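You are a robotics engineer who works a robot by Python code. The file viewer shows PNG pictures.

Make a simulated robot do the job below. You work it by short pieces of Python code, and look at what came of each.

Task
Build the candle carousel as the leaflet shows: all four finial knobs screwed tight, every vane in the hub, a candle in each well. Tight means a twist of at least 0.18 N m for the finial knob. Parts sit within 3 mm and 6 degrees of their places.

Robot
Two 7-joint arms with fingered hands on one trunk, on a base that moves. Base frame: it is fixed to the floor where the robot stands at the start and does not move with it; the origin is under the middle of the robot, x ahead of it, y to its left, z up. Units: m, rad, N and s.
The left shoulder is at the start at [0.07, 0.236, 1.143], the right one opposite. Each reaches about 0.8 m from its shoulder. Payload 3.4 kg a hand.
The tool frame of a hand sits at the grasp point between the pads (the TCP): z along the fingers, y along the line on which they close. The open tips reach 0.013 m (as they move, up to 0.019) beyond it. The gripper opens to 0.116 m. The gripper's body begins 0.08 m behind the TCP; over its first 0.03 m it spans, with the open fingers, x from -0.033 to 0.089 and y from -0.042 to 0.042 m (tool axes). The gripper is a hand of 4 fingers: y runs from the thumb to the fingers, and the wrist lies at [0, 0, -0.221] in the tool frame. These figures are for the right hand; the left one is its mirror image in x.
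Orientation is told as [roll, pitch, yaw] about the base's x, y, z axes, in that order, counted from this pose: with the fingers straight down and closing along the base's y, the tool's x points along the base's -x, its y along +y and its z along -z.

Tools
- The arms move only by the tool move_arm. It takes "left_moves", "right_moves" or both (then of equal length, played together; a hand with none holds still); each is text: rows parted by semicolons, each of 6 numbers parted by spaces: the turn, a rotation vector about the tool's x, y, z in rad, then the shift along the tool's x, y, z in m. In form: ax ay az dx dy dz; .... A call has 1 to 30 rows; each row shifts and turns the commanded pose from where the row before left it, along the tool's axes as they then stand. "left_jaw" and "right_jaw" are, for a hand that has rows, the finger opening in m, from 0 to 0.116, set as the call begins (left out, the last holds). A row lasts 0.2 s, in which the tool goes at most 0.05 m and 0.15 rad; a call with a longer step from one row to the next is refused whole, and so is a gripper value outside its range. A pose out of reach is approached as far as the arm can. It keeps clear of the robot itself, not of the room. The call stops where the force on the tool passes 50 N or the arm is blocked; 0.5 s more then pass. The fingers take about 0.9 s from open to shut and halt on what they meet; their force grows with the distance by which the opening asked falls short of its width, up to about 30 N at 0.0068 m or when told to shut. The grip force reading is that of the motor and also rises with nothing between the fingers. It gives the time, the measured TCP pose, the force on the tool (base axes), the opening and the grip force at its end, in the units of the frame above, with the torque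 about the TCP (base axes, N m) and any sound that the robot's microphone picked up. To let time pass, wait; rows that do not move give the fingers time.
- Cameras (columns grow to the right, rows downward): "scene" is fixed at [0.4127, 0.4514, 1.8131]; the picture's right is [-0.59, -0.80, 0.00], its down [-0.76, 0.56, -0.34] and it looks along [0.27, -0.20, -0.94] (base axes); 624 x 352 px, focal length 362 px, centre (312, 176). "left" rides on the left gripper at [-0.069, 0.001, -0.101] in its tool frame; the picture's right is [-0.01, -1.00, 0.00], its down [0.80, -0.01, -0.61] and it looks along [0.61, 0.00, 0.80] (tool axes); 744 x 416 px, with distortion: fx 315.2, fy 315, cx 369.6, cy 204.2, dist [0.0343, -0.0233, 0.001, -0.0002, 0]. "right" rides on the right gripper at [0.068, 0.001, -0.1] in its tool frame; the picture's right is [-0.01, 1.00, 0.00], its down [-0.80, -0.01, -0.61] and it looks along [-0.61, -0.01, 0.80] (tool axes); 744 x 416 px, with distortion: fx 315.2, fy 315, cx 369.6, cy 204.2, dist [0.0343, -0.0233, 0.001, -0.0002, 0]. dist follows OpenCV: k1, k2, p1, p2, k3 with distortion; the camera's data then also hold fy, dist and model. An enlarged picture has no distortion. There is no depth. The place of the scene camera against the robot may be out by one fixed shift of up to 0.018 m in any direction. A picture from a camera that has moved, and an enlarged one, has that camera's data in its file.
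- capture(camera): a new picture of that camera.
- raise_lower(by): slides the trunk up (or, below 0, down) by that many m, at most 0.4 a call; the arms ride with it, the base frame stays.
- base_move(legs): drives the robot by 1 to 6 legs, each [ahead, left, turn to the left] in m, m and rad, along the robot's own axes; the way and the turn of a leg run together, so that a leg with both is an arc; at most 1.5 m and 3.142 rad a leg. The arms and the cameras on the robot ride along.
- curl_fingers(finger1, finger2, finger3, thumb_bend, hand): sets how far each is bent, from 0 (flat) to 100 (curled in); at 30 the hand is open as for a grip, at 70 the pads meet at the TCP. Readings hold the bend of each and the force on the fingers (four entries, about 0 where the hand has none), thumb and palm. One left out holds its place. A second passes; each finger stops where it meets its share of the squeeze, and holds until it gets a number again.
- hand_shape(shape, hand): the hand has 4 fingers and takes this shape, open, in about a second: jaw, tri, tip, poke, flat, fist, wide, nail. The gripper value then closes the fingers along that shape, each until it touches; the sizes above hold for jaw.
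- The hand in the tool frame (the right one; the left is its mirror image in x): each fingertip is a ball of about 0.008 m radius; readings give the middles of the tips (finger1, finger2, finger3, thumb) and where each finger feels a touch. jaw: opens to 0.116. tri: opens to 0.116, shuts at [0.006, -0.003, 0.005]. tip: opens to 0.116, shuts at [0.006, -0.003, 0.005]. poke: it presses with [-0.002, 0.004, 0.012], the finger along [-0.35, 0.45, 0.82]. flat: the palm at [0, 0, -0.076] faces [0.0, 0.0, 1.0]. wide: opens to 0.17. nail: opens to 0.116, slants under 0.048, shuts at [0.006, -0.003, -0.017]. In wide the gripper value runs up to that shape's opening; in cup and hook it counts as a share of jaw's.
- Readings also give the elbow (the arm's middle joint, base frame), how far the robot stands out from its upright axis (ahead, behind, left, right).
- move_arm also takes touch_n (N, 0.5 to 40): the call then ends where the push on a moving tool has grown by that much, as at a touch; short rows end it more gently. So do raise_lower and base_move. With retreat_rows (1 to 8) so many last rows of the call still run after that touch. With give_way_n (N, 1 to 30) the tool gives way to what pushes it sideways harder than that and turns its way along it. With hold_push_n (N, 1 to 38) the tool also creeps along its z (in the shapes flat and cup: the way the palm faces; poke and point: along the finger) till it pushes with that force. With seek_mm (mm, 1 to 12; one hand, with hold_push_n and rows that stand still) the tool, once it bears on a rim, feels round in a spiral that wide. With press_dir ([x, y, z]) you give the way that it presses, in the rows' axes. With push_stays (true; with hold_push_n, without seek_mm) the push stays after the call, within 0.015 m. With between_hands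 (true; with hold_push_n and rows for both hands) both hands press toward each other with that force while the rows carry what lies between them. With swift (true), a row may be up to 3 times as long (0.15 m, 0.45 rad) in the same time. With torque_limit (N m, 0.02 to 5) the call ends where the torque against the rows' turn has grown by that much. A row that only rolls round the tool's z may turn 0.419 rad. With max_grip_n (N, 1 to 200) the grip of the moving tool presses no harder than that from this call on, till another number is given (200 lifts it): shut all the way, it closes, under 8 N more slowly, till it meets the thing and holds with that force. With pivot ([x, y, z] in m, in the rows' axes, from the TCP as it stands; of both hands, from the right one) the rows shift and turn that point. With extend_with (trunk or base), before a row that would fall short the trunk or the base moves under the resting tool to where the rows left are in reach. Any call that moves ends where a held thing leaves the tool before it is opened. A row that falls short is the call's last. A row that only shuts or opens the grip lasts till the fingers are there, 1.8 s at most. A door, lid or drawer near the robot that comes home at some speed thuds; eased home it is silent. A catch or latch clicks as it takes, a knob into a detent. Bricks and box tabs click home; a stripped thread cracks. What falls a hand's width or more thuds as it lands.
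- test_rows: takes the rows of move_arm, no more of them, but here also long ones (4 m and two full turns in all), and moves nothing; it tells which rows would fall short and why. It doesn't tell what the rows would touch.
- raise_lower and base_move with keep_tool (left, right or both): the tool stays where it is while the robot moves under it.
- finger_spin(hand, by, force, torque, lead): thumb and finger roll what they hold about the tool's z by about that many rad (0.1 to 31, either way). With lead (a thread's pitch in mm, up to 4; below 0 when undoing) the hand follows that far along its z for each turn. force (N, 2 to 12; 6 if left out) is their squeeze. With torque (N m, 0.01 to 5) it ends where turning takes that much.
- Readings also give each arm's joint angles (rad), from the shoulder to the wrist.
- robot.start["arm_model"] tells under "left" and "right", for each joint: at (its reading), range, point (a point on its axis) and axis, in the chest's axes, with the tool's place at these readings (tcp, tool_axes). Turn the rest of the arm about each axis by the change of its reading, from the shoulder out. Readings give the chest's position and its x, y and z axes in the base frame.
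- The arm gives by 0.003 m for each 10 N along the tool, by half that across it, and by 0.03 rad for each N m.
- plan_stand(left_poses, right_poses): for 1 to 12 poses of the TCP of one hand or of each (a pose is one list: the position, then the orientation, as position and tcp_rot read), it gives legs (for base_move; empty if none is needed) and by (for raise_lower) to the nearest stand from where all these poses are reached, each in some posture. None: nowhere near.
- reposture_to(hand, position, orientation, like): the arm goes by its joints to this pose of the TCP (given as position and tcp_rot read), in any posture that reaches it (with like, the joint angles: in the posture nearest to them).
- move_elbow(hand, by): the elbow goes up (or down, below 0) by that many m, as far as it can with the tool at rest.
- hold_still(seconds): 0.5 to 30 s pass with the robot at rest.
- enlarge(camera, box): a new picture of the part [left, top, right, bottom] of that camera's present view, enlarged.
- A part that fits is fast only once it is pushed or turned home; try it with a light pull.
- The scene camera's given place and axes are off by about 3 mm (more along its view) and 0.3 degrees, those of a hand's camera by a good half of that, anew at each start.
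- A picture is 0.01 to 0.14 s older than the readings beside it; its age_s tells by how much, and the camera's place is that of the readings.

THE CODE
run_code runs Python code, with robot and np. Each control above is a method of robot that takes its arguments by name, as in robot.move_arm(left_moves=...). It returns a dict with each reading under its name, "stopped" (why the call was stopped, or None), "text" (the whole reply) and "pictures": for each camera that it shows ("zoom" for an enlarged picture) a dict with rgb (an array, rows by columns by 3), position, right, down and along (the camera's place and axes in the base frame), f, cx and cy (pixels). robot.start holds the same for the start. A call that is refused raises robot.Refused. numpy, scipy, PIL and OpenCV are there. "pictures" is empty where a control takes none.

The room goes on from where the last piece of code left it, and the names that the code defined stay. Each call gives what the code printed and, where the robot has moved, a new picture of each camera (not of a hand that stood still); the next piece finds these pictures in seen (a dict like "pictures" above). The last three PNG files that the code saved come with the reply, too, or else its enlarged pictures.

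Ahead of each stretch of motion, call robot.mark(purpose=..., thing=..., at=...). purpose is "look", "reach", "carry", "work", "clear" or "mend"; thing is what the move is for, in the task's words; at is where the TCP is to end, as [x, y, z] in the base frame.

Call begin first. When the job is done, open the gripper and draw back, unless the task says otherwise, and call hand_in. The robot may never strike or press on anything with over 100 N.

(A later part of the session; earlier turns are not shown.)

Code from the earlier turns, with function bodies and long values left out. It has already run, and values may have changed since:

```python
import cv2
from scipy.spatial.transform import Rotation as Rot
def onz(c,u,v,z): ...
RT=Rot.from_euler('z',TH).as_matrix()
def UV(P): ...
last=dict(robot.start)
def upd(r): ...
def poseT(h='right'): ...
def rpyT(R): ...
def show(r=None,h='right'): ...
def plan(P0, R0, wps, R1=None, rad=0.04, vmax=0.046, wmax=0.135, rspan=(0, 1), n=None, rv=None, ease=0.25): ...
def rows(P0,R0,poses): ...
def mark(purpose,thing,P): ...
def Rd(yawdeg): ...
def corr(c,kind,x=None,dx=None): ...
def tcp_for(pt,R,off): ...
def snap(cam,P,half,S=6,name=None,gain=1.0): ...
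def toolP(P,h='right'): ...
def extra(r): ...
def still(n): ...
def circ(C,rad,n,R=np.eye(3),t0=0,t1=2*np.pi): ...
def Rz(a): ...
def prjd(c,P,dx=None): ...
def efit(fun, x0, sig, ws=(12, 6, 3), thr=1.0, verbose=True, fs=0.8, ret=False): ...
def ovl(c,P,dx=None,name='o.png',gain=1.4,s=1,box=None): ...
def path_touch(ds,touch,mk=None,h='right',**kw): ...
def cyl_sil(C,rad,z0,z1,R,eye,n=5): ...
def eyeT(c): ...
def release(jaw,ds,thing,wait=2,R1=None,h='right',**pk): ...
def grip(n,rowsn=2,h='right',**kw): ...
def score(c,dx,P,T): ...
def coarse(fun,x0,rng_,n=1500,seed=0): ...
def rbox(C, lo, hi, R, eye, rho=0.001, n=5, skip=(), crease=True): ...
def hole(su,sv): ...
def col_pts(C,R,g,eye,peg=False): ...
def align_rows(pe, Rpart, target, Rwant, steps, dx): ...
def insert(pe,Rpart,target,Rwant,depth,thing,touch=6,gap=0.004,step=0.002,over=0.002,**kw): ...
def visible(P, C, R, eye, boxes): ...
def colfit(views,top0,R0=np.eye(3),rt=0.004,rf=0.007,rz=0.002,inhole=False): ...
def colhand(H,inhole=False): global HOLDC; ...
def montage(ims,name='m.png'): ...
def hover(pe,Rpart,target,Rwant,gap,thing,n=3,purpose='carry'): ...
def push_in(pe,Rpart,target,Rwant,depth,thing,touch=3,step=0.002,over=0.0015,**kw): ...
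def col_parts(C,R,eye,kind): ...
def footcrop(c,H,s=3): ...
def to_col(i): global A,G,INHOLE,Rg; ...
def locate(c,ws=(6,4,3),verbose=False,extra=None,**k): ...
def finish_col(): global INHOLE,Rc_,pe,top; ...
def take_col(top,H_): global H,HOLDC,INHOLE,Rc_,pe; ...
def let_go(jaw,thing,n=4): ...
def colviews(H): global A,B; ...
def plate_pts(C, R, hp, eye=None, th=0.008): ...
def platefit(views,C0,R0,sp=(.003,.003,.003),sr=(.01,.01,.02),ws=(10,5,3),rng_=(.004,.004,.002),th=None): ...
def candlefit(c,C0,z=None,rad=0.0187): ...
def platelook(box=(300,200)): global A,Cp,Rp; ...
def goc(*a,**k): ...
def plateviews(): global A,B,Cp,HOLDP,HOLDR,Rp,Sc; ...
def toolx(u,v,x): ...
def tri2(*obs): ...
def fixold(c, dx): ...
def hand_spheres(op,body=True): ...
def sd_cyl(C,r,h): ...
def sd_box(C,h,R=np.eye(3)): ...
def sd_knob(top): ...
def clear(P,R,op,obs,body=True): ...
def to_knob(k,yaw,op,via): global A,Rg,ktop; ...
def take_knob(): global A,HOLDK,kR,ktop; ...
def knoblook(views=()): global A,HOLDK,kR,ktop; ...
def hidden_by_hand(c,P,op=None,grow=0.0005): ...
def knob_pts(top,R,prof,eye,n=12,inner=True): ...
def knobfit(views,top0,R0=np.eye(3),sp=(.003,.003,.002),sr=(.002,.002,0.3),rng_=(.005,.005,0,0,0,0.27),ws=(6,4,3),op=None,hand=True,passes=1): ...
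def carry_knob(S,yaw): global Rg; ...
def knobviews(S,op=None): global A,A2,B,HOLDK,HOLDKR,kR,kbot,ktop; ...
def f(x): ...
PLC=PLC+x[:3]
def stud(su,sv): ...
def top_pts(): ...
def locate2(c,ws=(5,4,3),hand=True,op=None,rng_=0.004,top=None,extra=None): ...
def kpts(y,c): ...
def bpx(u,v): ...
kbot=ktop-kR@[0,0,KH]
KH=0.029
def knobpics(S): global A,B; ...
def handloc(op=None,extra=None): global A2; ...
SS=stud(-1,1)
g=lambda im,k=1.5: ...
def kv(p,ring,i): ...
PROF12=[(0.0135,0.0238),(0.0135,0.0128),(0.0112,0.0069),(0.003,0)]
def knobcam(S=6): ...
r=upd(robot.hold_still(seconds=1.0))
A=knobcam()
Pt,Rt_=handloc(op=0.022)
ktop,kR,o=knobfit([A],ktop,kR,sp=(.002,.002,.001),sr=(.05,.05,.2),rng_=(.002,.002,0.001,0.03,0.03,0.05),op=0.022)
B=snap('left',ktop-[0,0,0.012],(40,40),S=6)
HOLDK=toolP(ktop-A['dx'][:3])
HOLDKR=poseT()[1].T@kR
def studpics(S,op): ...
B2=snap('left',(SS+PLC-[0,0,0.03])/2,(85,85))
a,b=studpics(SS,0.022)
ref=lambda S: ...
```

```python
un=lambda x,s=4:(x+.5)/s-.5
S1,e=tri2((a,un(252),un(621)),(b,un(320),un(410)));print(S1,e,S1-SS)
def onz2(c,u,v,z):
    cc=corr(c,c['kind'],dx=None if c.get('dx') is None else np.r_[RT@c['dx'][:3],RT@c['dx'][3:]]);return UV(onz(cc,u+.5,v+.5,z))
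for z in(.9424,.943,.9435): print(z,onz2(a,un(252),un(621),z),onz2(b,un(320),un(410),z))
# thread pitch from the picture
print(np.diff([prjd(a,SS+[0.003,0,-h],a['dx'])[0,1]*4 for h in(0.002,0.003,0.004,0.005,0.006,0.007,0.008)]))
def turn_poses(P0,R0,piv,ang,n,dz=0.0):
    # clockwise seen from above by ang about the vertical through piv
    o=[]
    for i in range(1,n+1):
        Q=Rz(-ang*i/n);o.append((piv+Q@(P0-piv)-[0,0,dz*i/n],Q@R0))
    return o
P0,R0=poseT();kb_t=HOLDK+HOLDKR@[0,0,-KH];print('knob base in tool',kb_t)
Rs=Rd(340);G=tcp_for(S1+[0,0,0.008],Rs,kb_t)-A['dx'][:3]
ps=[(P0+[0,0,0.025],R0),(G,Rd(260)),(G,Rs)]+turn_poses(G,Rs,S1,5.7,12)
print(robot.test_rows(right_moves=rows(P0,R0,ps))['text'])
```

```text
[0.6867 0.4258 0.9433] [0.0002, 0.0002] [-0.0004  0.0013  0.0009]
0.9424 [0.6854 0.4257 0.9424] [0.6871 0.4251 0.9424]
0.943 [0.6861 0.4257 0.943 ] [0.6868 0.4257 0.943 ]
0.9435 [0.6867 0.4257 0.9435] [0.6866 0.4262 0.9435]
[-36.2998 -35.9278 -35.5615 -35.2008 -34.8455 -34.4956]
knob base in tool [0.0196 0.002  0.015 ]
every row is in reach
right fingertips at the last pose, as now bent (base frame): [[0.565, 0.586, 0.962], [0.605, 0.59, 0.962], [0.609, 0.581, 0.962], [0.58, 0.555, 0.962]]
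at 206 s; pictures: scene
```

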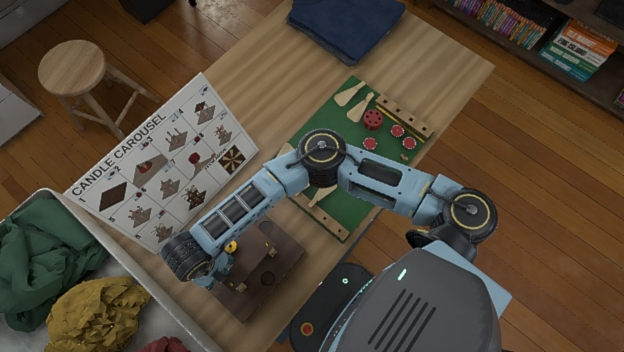

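```python
def gopt(off,wps,R1,mk,jaw=None,kw={},test=False,**pk):
    # move so that the tool-frame point off follows wps
    P0,R0=poseT();ps=plan(P0+R0@off,R0,wps,R1,**pk);ps=[(P-R@off,R) for P,R in ps]
    rw=rows(P0,R0,ps);t=robot.test_rows(right_moves=rw)
    if test or 'every row is in reach' not in t['text']:
        print(len(ps),t['text'])
        if test: return ps
        raise RuntimeError('reach')
    mark(mk[0],mk[1],ps[-1][0]);a=dict(kw)
    if jaw is not None:a['right_jaw']=float(jaw)
    r=upd(robot.move_arm(right_moves=rw,**a));show();extra(r);return r
P0,R0=poseT();k0=P0+R0@kb_t;dxh=A['dx'][:3]
T=S1+[0,0,0.009]-dxh
r=gopt(kb_t,[k0+[0,0,0.028],np.r_[T[:2],k0[2]+0.028],T],Rd(340),('carry','finial knob'),rad=0.008,rspan=(0.08,0.97),rv=[0,0,np.radians(340-181.4)],ease=0.15)
def inhand(S,op=0.021,top=None,R=None,rng_=(.002,.002,0.001,0.04,0.04,0.05)):
    global A,B,ktop,kR,kbot,HOLDK,HOLDKR,kb_t
    A=knobcam();Pt,Rt_=handloc(op=op);P0,R0=poseT()
    ktop,kR,o=knobfit([A],Pt+Rt_@HOLDK if top is None else top,Rt_@HOLDKR if R is None else R,sp=(.002,.002,.001),sr=(.04,.04,.2),rng_=rng_,op=op)
    HOLDK=Rt_.T@(ktop-Pt);HOLDKR=Rt_.T@kR;kbot=ktop-kR@[0,0,KH];kb_t=HOLDK+HOLDKR@[0,0,-KH]
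    print('dx',A['dx'],'base-stud',kbot-S,'base in tool',kb_t,'axis in tool',HOLDKR[:,2])
    B=snap('left',(S+PLC-[0,0,0.03])/2,(85,85));locate2(B,op=op)
    Pk,Tk=knob_pts(ktop,kR,PROF12,eyeT(B));m=prjd(B,kbot,B['dx'])[0].astype(int);box=[max(0,m[0]-110),max(0,m[1]-110),m[0]+110,m[1]+150]
    montage([ovl(A,o[0][2],A['dx'],None),ovl(B,np.vstack([Pk[::2],S]),B['dx'],None,s=3,box=box,gain=1.8)[::-1,::-1]])
inhand(S1)
```

```text
right uvz [0.7049 0.4161 0.9667] rpy [ -0.4  -0.2 -19.9] w 0.0135 gf 22.2 F [ 1.1 -0.2 -0.2] M [0.04, -0.03, -0.02] ff [20.4, 0.0, 0.0, 0.1, 20.4, 0.0] q [ 1.53 -0.08 -1.52  1.49 -1.62  1.62 -2.8 ] zc 1.1857 t 211.8 stop None
  >> right_touch: [[0.0185, 0.0126, 0.0045], -, -, [0.0184, -0.0126, 0.0037]]
efit n 113 inl 92 med 0.29
efit n 83 inl 54 med 0.48
knob top [0.6877 0.4239 0.9806] axis [0.0059 0.0112 0.9999] yaw -178.7 sd [0.     0.     0.0001 0.0027 0.0029]
dx [-0.0008 -0.      0.0002  0.0006 -0.0006 -0.0019] base-stud [ 0.0009 -0.0023  0.0082] base in tool [0.0192 0.0017 0.0156] axis in tool [-0.0069  0.0041 -1.    ]
efit n 79 inl 72 med 0.28
at 212 s; pictures: scene, right, m.png
```

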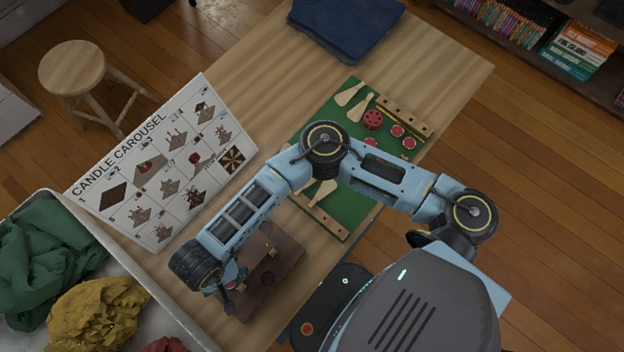

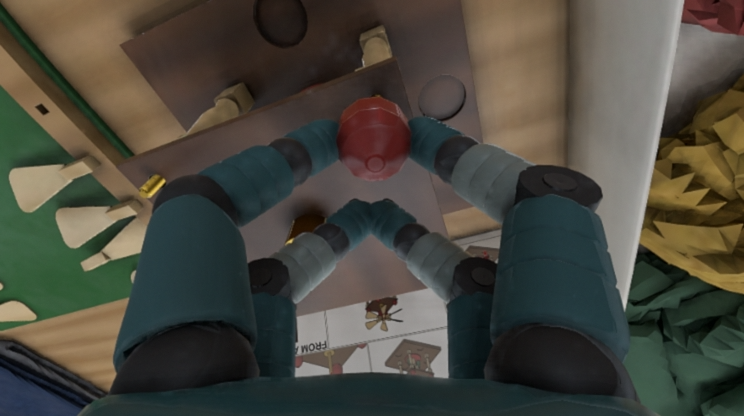

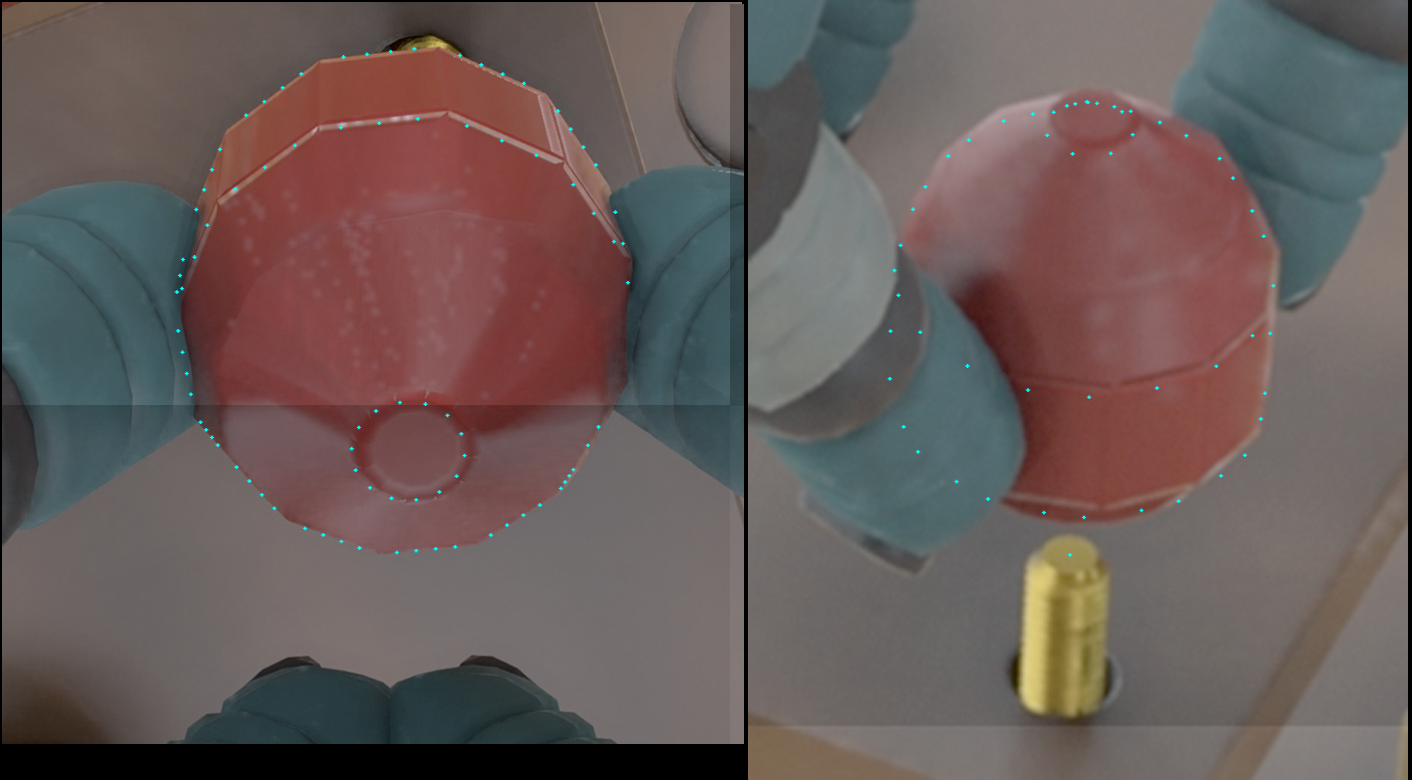

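```python
ktop2,kR2,o=knobfit([A,B],ktop,kR,sp=(.002,.002,.002),sr=(.04,.04,.2),rng_=(.001,.001,0.001,0.02,0.02,0.02),op=0.021)
kbot2=ktop2-kR2@[0,0,KH];print(kbot2-S1)
m=prjd(B,kbot,B['dx'])[0].astype(int);box=[max(0,m[0]-110),max(0,m[1]-110),m[0]+110,m[1]+150]
montage([ovl(A,np.vstack([o[0][2],circ(np.r_[S1[:2],PLC[2]],0.003,20)[0]]),A['dx'],None),ovl(B,np.vstack([o[1][2],S1]),B['dx'],None,s=3,box=box,gain=1.8)[::-1,::-1]])
print(last['right_fingertips'])
```

```text
efit n 155 inl 93 med 0.81
knob top [0.6873 0.4239 0.9814] axis [-0.0011  0.0114  0.9999] yaw -179.5 sd [0.     0.     0.0001 0.0026 0.0029]
[ 0.0007 -0.0022  0.0091]
[[0.0186, 0.0182, 0.0045], [-0.0188, 0.0052, 0.0041], [-0.0188, -0.0047, 0.0038], [0.0181, -0.0167, 0.0042]]
at 212 s; pictures: m.png
```

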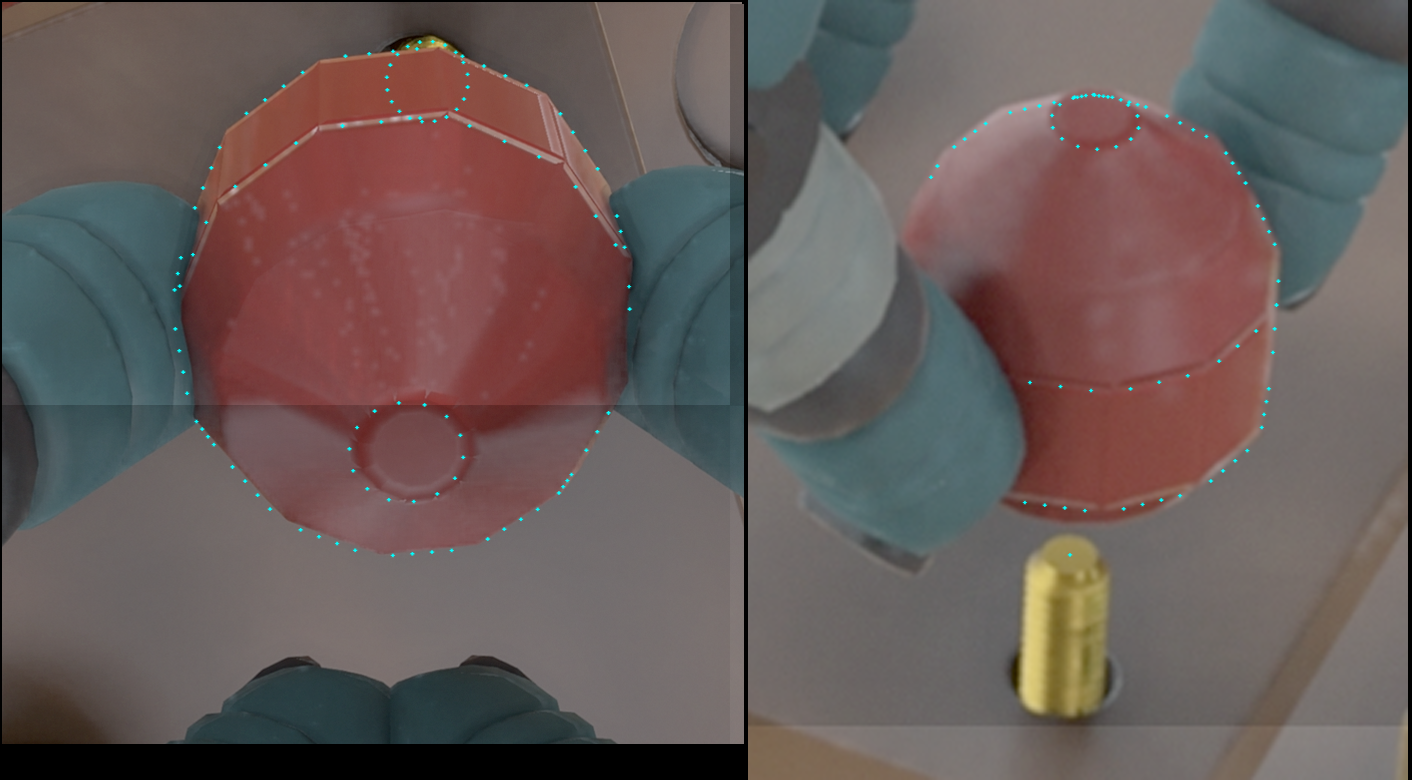

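```python
off=(kbot+kbot2)/2-S1
ds=[[-off[0]*.6,-off[1]*.6,-0.002],[-off[0],-off[1],-0.0045]]+[[-off[0],-off[1],-z] for z in np.arange(0.006,0.0181,0.001)]
z0=poseT()[0][2]
r=path_touch(ds,3,mk=('carry','finial knob'))
print('sunk',z0-poseT()[0][2]-off[2])
inhand(S1)
```

```text
right uvz [0.7047 0.419  0.9485] rpy [ -0.5  -0.1 -20. ] w 0.013 gf 22.2 F [ 0.1 -0.4  0. ] M [0.03, 0.04, 0.0] ff [20.3, 0.0, 0.0, 0.1, 20.2, 0.0] q [ 1.5  -0.09 -1.56  1.48 -1.64  1.59 -2.79] zc 1.1857 t 215.4 stop None
  >> right_touch: [[0.0187, 0.0138, 0.0046], -, -, [0.0194, -0.0122, 0.0037]]
sunk 0.009908993359199592
efit n 115 inl 98 med 0.23
efit n 85 inl 59 med 0.38
knob top [0.6853 0.4258 0.9634] axis [-0.0112 -0.0051  0.9999] yaw 179.4 sd [0.     0.     0.0001 0.0026 0.0028]
dx [-0.0012  0.0002 -0.0006  0.0002 -0.0012  0.0003] base-stud [-0.001   0.0001 -0.009 ] base in tool [0.0197 0.0014 0.015 ] axis in tool [ 0.0052 -0.0158 -0.9999]
efit n 80 inl 69 med 0.27
at 215 s; pictures: scene, right, m.png
```

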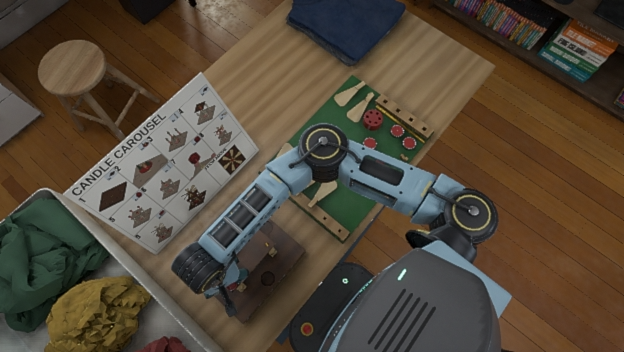

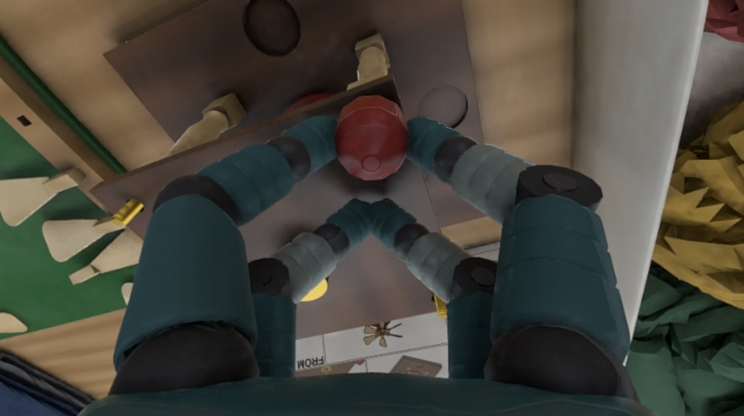

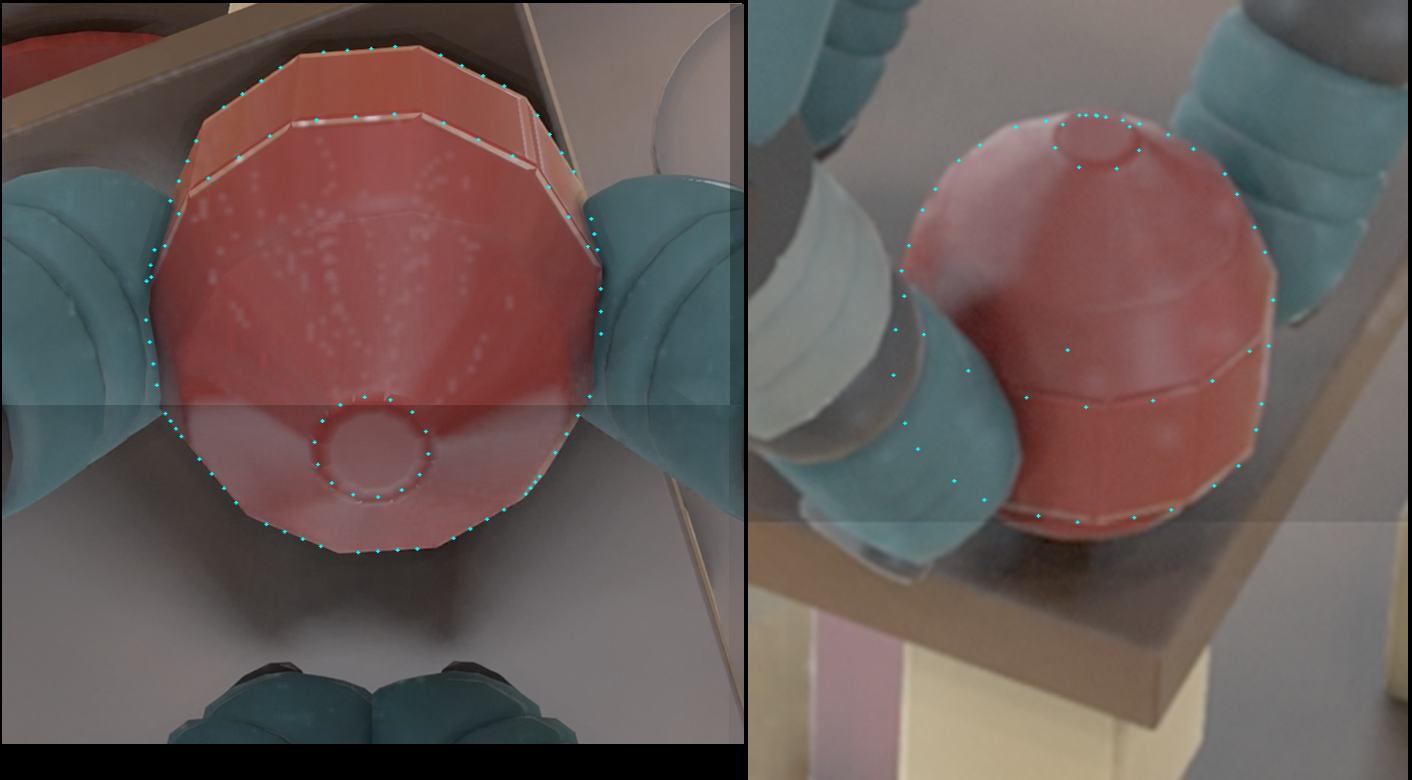

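```python
z0=poseT()[0][2]
r=path_touch([[0.0003,0,-z] for z in np.arange(0.0008,0.0057,0.0008)],3,mk=('carry','finial knob'))
print('sunk',z0-poseT()[0][2])
inhand(S1)
```

```text
right uvz [0.705  0.4203 0.9473] rpy [ -0.5  -0.1 -20. ] w 0.013 gf 22.0 F [0.1 0.3 1.6] M [-0.03, -0.03, 0.01] ff [20.5, 0.1, 0.1, 0.1, 20.3, 0.0] q [ 1.5  -0.09 -1.56  1.48 -1.64  1.59 -2.8 ] zc 1.1857 t 217.2 stop stopped in row 6 (right hand): the force on the tool changed by as much as was asked; the commanded pose now lies on the row's line, as far along as the tool got
  >> right_touch: [[0.0196, 0.0123, 0.004], -, -, [0.0194, -0.012, 0.0032]]
  >> stopped in row 6 (right hand): the force on the tool changed by as much as was asked; the commanded pose now lies on the row's line, as far along as the tool got
sunk 0.0026864727792241805
efit n 113 inl 98 med 0.41
efit n 90 inl 59 med 0.35
knob top [0.6862 0.4259 0.9612] axis [-0.0024 -0.0043  1.    ] yaw 179.4 sd [0.     0.     0.0001 0.0028 0.0026]
dx [-0.0017  0.0002 -0.0018  0.0005 -0.0031  0.0006] base-stud [-0.0004  0.0002 -0.0111] base in tool [0.0197 0.0015 0.0148] axis in tool [-0.0041 -0.0128 -0.9999]
efit n 81 inl 71 med 0.27
at 217 s; pictures: scene, m.png
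```

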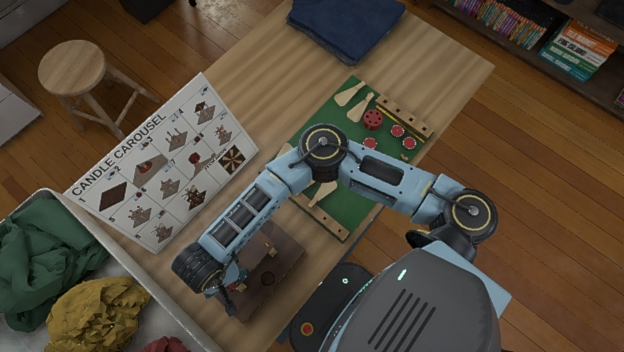

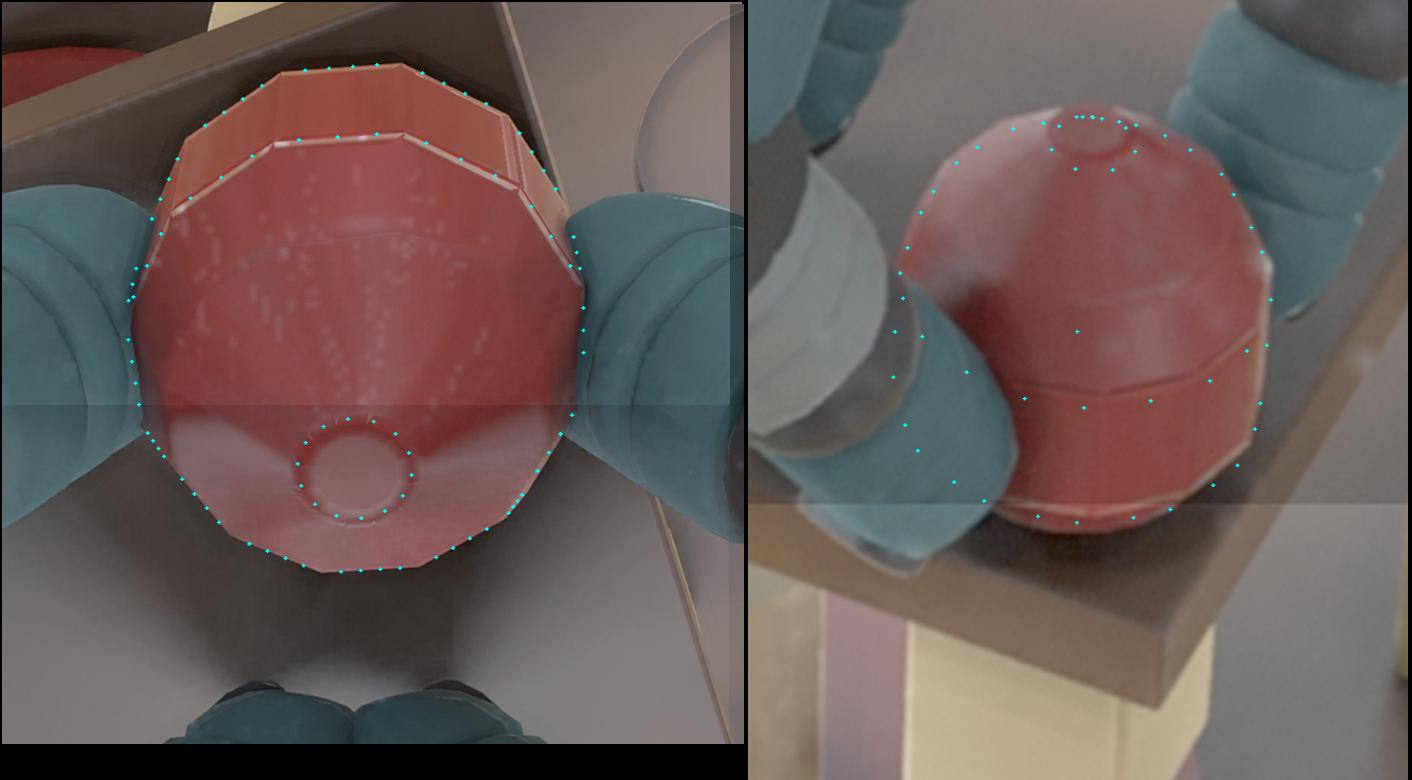

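```python
def prof(ang,vmax,ramp=2):
    n=int(np.ceil(abs(ang)/vmax+ramp-1e-9));w=np.minimum(1,np.minimum(np.arange(1,n+1),np.arange(n,0,-1))/(ramp+1));return w/w.sum()*ang
def ktorque():
    P0,R0=poseT();F=RT.T@np.array(last['right_wrist_force']);M=RT.T@np.array(last['right_moment']);return (M-np.cross(R0@PIV,F))[2]
def stroke(ang,vmax=0.2,push=3,tl=0.2,pitch=0.0,**kw):
    P0,R0=poseT();a=prof(ang,vmax);piv=P0+R0@PIV
    rw='; '.join('0 0 %.4f 0 0 %.6f'%(x,x/2/np.pi*pitch) for x in a)
    mark('work','finial knob',piv+Rz(-ang)@(P0-piv))
    if push: kw['hold_push_n']=push
    if tl: kw['torque_limit']=tl
    r=upd(robot.move_arm(right_moves=rw,pivot=[float(x) for x in PIV],**kw));show();extra(r);print('torque about knob',round(ktorque(),3),last['right_fingertips']);return r
PIV=np.array([0.0195,0.001,0.005])
try:
    r=stroke(2.8)
    inhand(S1)
except robot.Refused as e: print('refused',e)
```

```text
refused row 3 steps farther than a row can; nothing moved
at 217 s; pictures: scene
```

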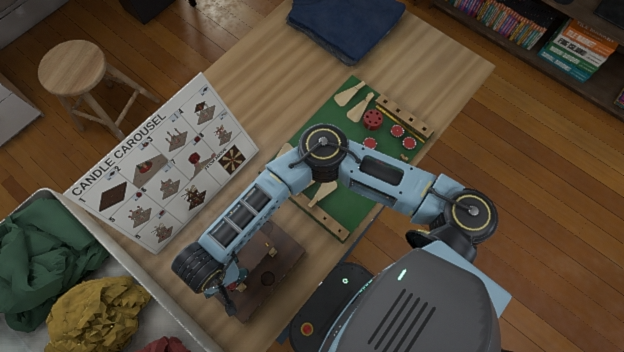

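```python
try:
    r=stroke(2.8,vmax=0.148,)
    inhand(S1)
except robot.Refused as e: print('refused',e)
```

```text
right uvz [0.6677 0.4266 0.9461] rpy [  0.3   0.  179.5] w 0.0136 gf 22.2 F [0.2 0.1 3.3] M [0.0, -0.09, 0.03] ff [22.2, 0.0, 0.0, 0.0, 22.0, 0.0] q [ 1.45 -0.12 -1.53  1.57 -1.69  1.63  0.12] zc 1.1857 t 222.2 stop None
  >> right_touch: [[0.0194, 0.0128, 0.0035], -, -, [0.0183, -0.012, 0.0039]]
torque about knob 0.029 [[0.0186, 0.0182, 0.0045], [-0.0188, 0.0052, 0.0041], [-0.0188, -0.0047, 0.0038], [0.0192, -0.0171, 0.0035]]
efit n 31 inl 28 med 0.19
efit n 88 inl 57 med 0.36
knob top [0.6867 0.4255 0.9626] axis [-0.0066 -0.0034  1.    ] yaw 19.4 sd [0.     0.     0.0001 0.0032 0.003 ]
dx [ 0.0005 -0.0015  0.0011  0.0006  0.     -0.0003] base-stud [ 0.0002 -0.0003 -0.0097] base in tool [0.02   0.0013 0.0148] axis in tool [-0.0074  0.0055 -1.    ]
efit n 79 inl 64 med 0.25
at 222 s; pictures: scene, right, m.png
```

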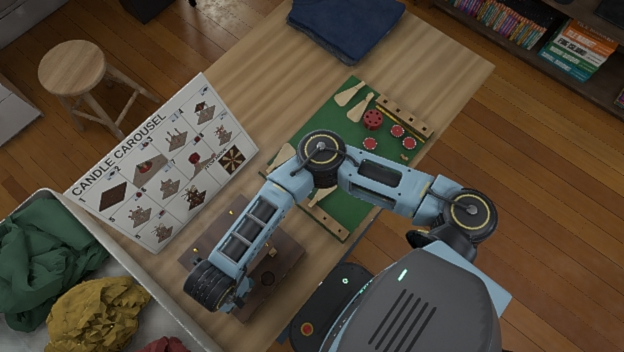

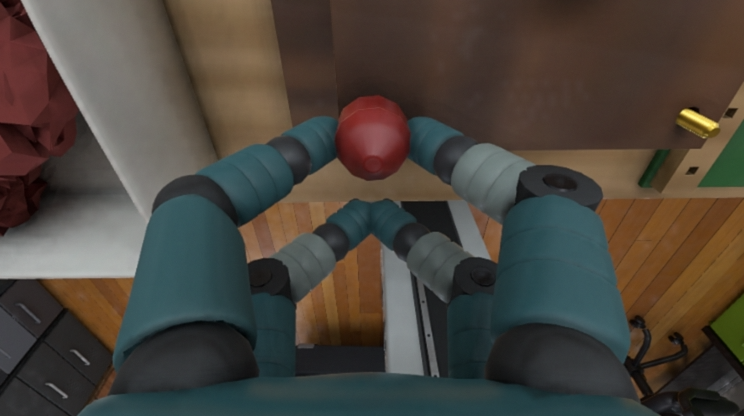

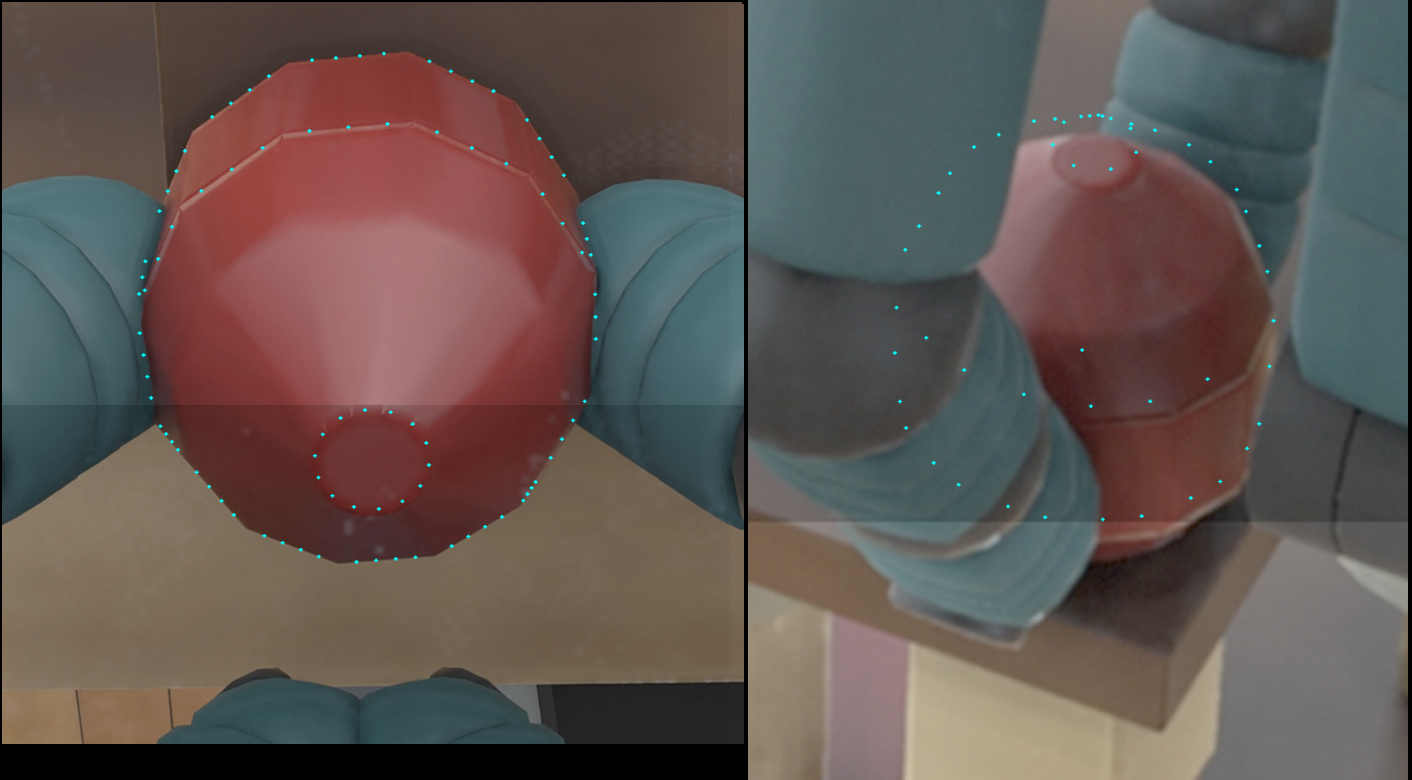

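```python
def kheight(S,show_=True):
    global Bk
    top=np.r_[S[:2],PLC[2]+KH+0.001]
    Bk=snap('left',top-[0,0,0.012],(26,26),S=6);Bk['dx']=B['dx']
    P,T=circ(top,0.0031,24)
    f=lambda x:[(Bk,Bk['dx'],P+x,T)]
    x=coarse(f,np.zeros(3),(.001,0.0002,.003),n=800);x=efit(f,x,[.001,.0002,.003],ws=(2.5,2),verbose=False)
    print('gap under knob mm',round((0.001+x[2])*1e3,2),'du',round(x[0]*1e3,2));return ovl(Bk,P[::3]+x,Bk['dx'],None,s=2.5,gain=1.8)[::-1,::-1]
i0=kheight(S1)
r=stroke(2.75,vmax=0.148)
i1=kheight(S1);montage([i0,i1])
```

```text
gap under knob mm 2.56 du 0.29
right uvz [0.7056 0.4321 0.9457] rpy [-0.2  0.2 21.8] w 0.0136 gf 22.4 F [ 0.9 -0.2  2.3] M [-0.01, 0.06, 0.02] ff [22.1, 0.0, 0.0, 0.0, 22.1, 0.1] q [ 1.38 -0.15 -1.45  1.42 -1.78  1.69  2.73] zc 1.1857 t 226.9 stop None
  >> right_touch: [[0.0182, 0.0134, 0.0042], -, -, [0.0195, -0.012, 0.0037]]
torque about knob 0.011 [[0.0186, 0.0182, 0.0045], [-0.0188, 0.0052, 0.0041], [-0.0188, -0.0047, 0.0038], [0.0192, -0.0171, 0.0035]]
gap under knob mm 4.4 du 0.95
at 227 s; pictures: scene, right, m.png
```

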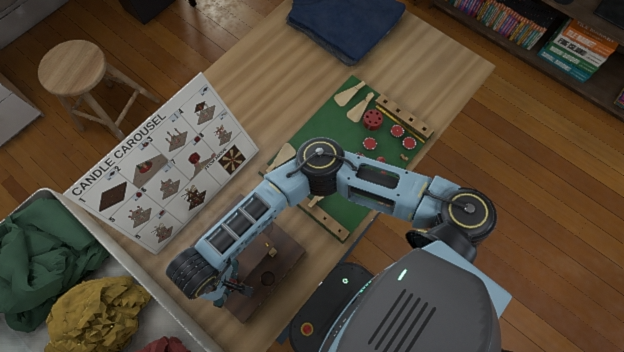

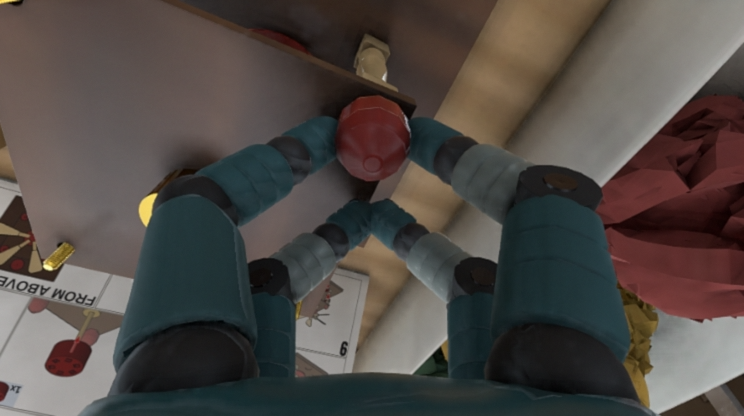

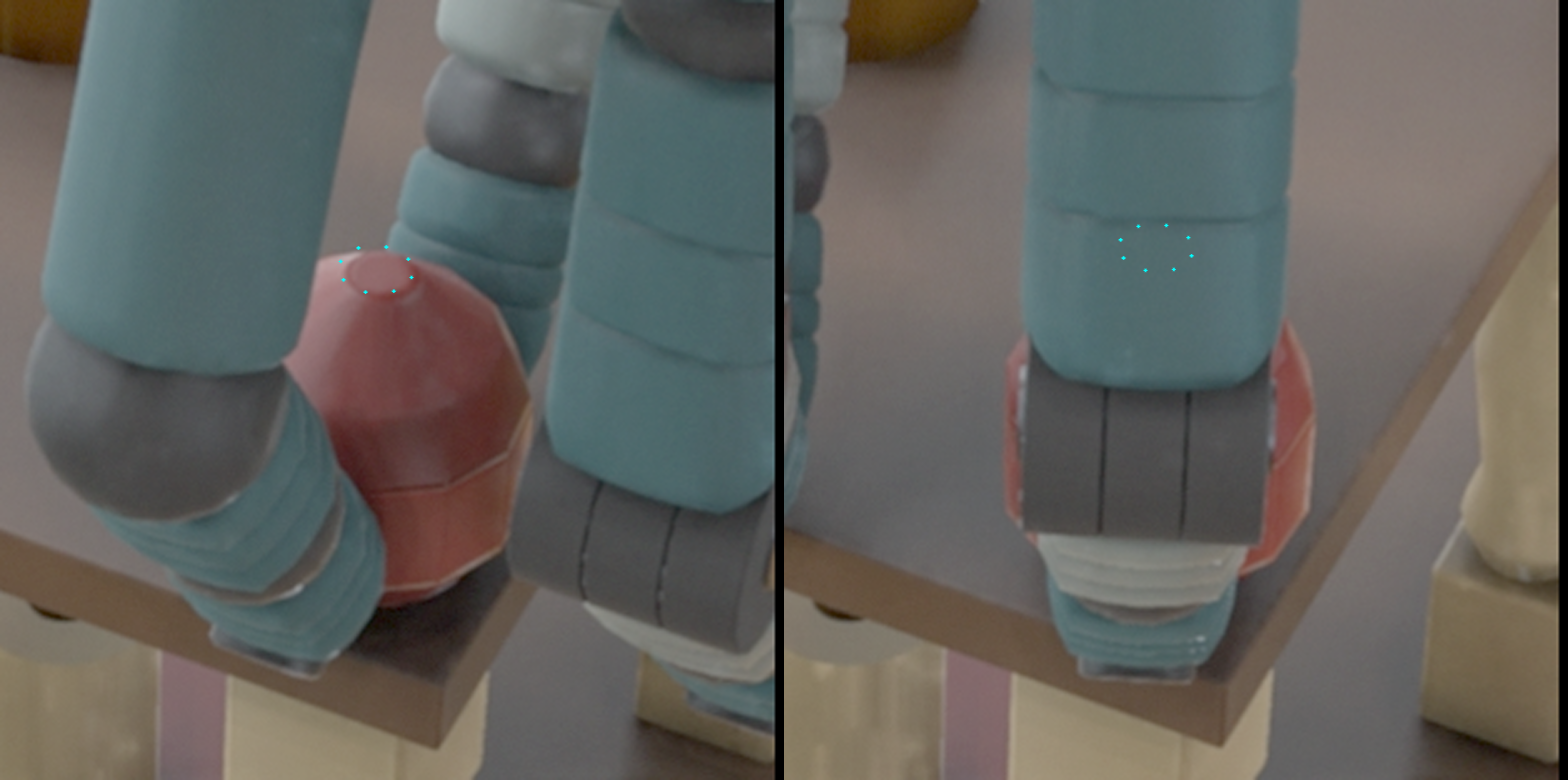

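```python
def rewind(ang,op=0.042,dz=0.0,lat=(0,0)):
    P0,R0=poseT();piv=P0+R0@PIV;a=np.cumsum(prof(ang,0.38,ramp=2));ps=[(P0,R0)]*2
    cor=Rot.from_matrix(Rd(rpyT(R0)[2])@R0.T).as_rotvec()
    for x in a:
        f=x/ang;Q=Rz(x)@Rot.from_rotvec(cor*f).as_matrix();ps.append((piv+Q@(P0-piv)+np.r_[lat,dz]*min(1,f*3),Q@R0))
    mark('work','finial knob',ps[-1][0])
    r=upd(robot.move_arm(right_moves=rows(P0,R0,ps),right_jaw=op,swift=True));show();extra(r);return r
def onstud(S,op):
    global A,ktop,kR,ktool
    A=knobcam();Pt,Rt_=handloc(op=op)
    ktop,kR,o=knobfit([A],np.r_[S[:2],PLC[2]+KH+0.001],np.eye(3),sp=(.002,.002,.002),rng_=(.002,.002,.002,0,0,0.27),op=op)
    ktool=Rt_.T@(ktop-Pt);print('knob top in tool',ktool,'gap',ktop[2]-KH-PLC[2],'flats vs hand',round((np.degrees(np.arctan2(kR[1,0],kR[0,0]))-rpyT(Rt_)[2])%30-15,1),last['right_fingertips'])
    return ovl(A,o[0][2],A['dx'],None)
r=rewind(np.radians(344-21.8),dz=0.002)
i0=onstud(S1,0.042);i1=kheight(S1);montage([i0,i1])
```

```text
right uvz [0.7063 0.4198 0.9473] rpy [ -0.1   0.2 -15.6] w 0.0427 gf 0.1 F [0.3 0.1 0.2] M [0.05, 0.0, 0.02] ff [0.0, 0.1, 0.0, 0.1, 0.0, 0.1] q [ 1.54 -0.09 -1.59  1.47 -1.6   1.55 -2.88] zc 1.1858 t 232.2 stop None
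efit n 119 inl 91 med 0.44
efit n 89 inl 57 med 0.45
knob top [0.6862 0.4254 0.9605] axis [-0.0002 -0.0018  1.    ] yaw 12.6 sd [0.     0.     0.0001 0.0017 0.0016]
knob top in tool [ 0.0201  0.0015 -0.0138] gap 0.0013680486616955978 flats vs hand 13.0 [[0.0186, 0.0289, 0.0044], [-0.0181, 0.0293, 0.0053], [-0.019, -0.0287, 0.0054], [0.0186, -0.0295, 0.0045]]
gap under knob mm 2.09 du -0.05
at 232 s; pictures: scene, right, m.png
```

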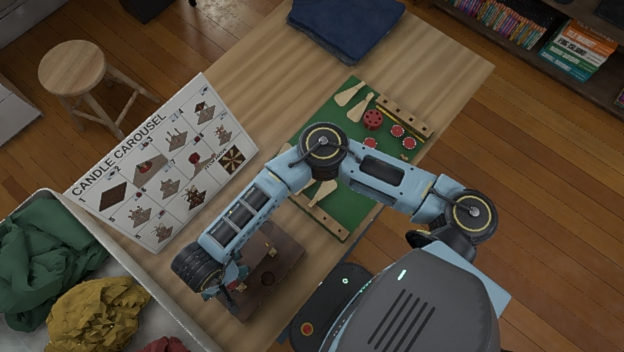

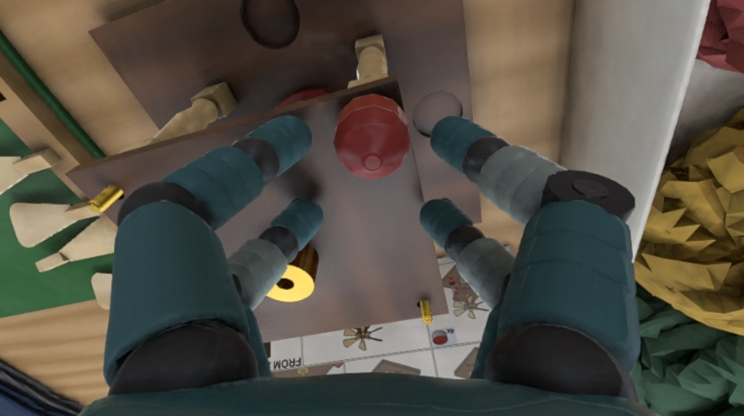

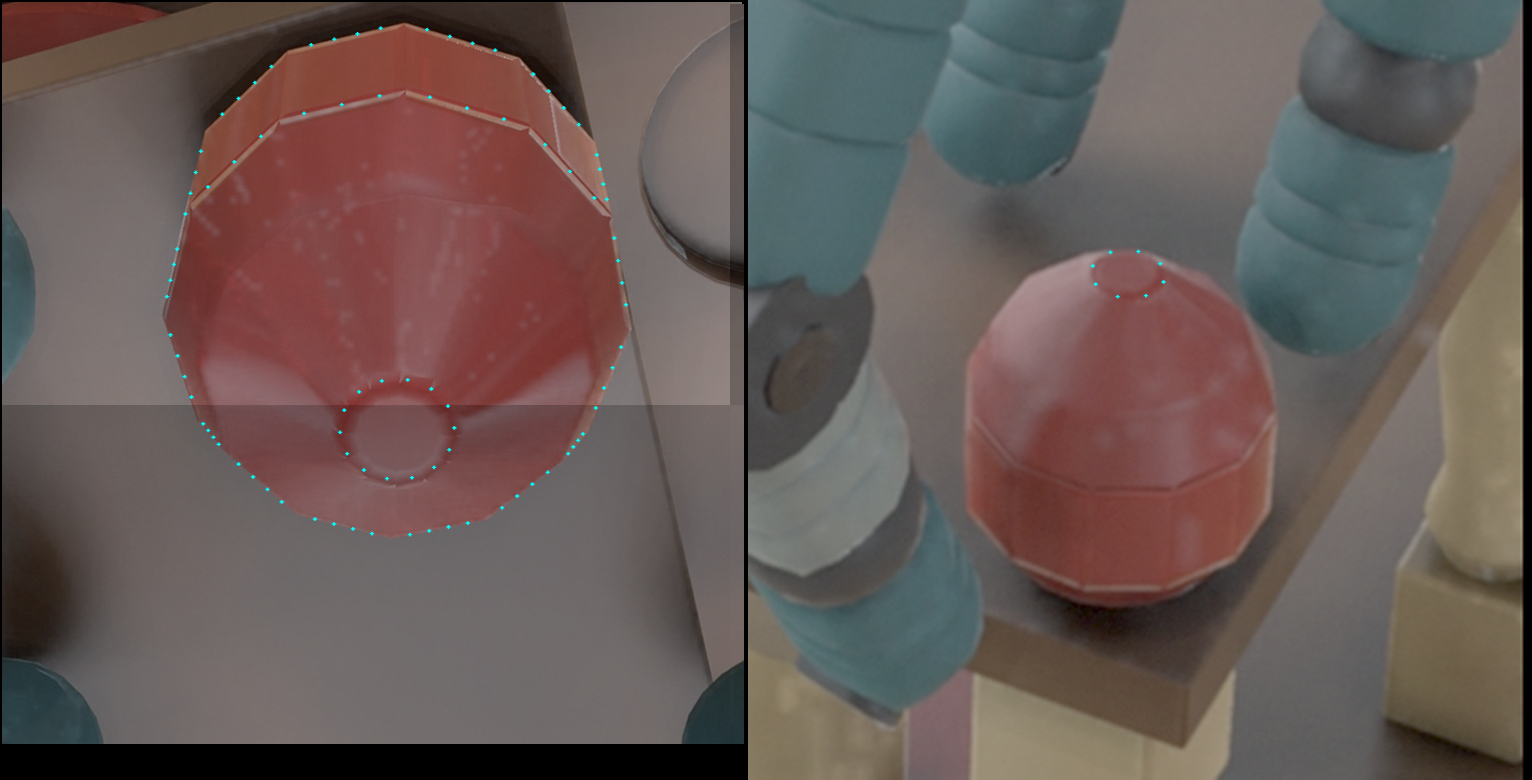

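```python
def pinch(n,d=(0,0,0),thing='finial knob',purpose='work'):
    P0,R0=poseT();mark(purpose,thing,P0+R0@np.array(d))
    r=upd(robot.move_arm(right_moves='0 0 0 %.5f %.5f %.5f; '%tuple(d)+still(3),right_jaw=0.0,max_grip_n=n))
    for i in range(4):
        if last['right_finger forces'][0]>0.7*n: break
        r=upd(robot.hold_still(seconds=0.5))
    show();extra(r);print(last['right_fingertips']);return r
r=pinch(18,(0.0005,0.0003,0))
r=stroke(2.85,vmax=0.148)
i1=kheight(S1);montage([i1])
```

```text
right uvz [0.7064 0.4199 0.9469] rpy [  0.    0.2 -15.6] w 0.0126 gf 18.1 F [-0.3  0.1  0.6] M [0.03, -0.05, 0.03] ff [13.9, 0.0, 0.0, 0.0, 13.9, 0.0] q [ 1.54 -0.09 -1.59  1.48 -1.6   1.55 -2.88] zc 1.1858 t 234.2 stop None
  >> right_mean force: [-0.18, 0.09, 0.32]
  >> right_touch: [[0.0196, 0.0126, 0.005], -, -, [0.0188, -0.0114, 0.0043]]
[[0.0189, 0.0172, 0.0051], [-0.0191, 0.0051, 0.004], [-0.0187, -0.0055, 0.0044], [0.0189, -0.0174, 0.0042]]
right uvz [0.6664 0.428  0.9462] rpy [   0.     0.2 -179.3] w 0.0126 gf 17.6 F [ 1.  -0.3  4.1] M [-0.03, -0.07, 0.02] ff [18.6, 0.1, 0.0, 0.1, 18.0, 0.1] q [ 1.51 -0.11 -1.58  1.58 -1.63  1.57  0.1 ] zc 1.1858 t 239.1 stop None
  >> right_touch: [[0.0196, 0.013, 0.0046], -, -, [0.0181, -0.0118, 0.0041]]
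torque about knob 0.026 [[0.0189, 0.0172, 0.0051], [-0.0191, 0.0051, 0.004], [-0.0187, -0.0055, 0.0044], [0.0189, -0.0174, 0.0042]]
gap under knob mm 0.79 du 1.18
at 239 s; pictures: scene, right, m.png
```

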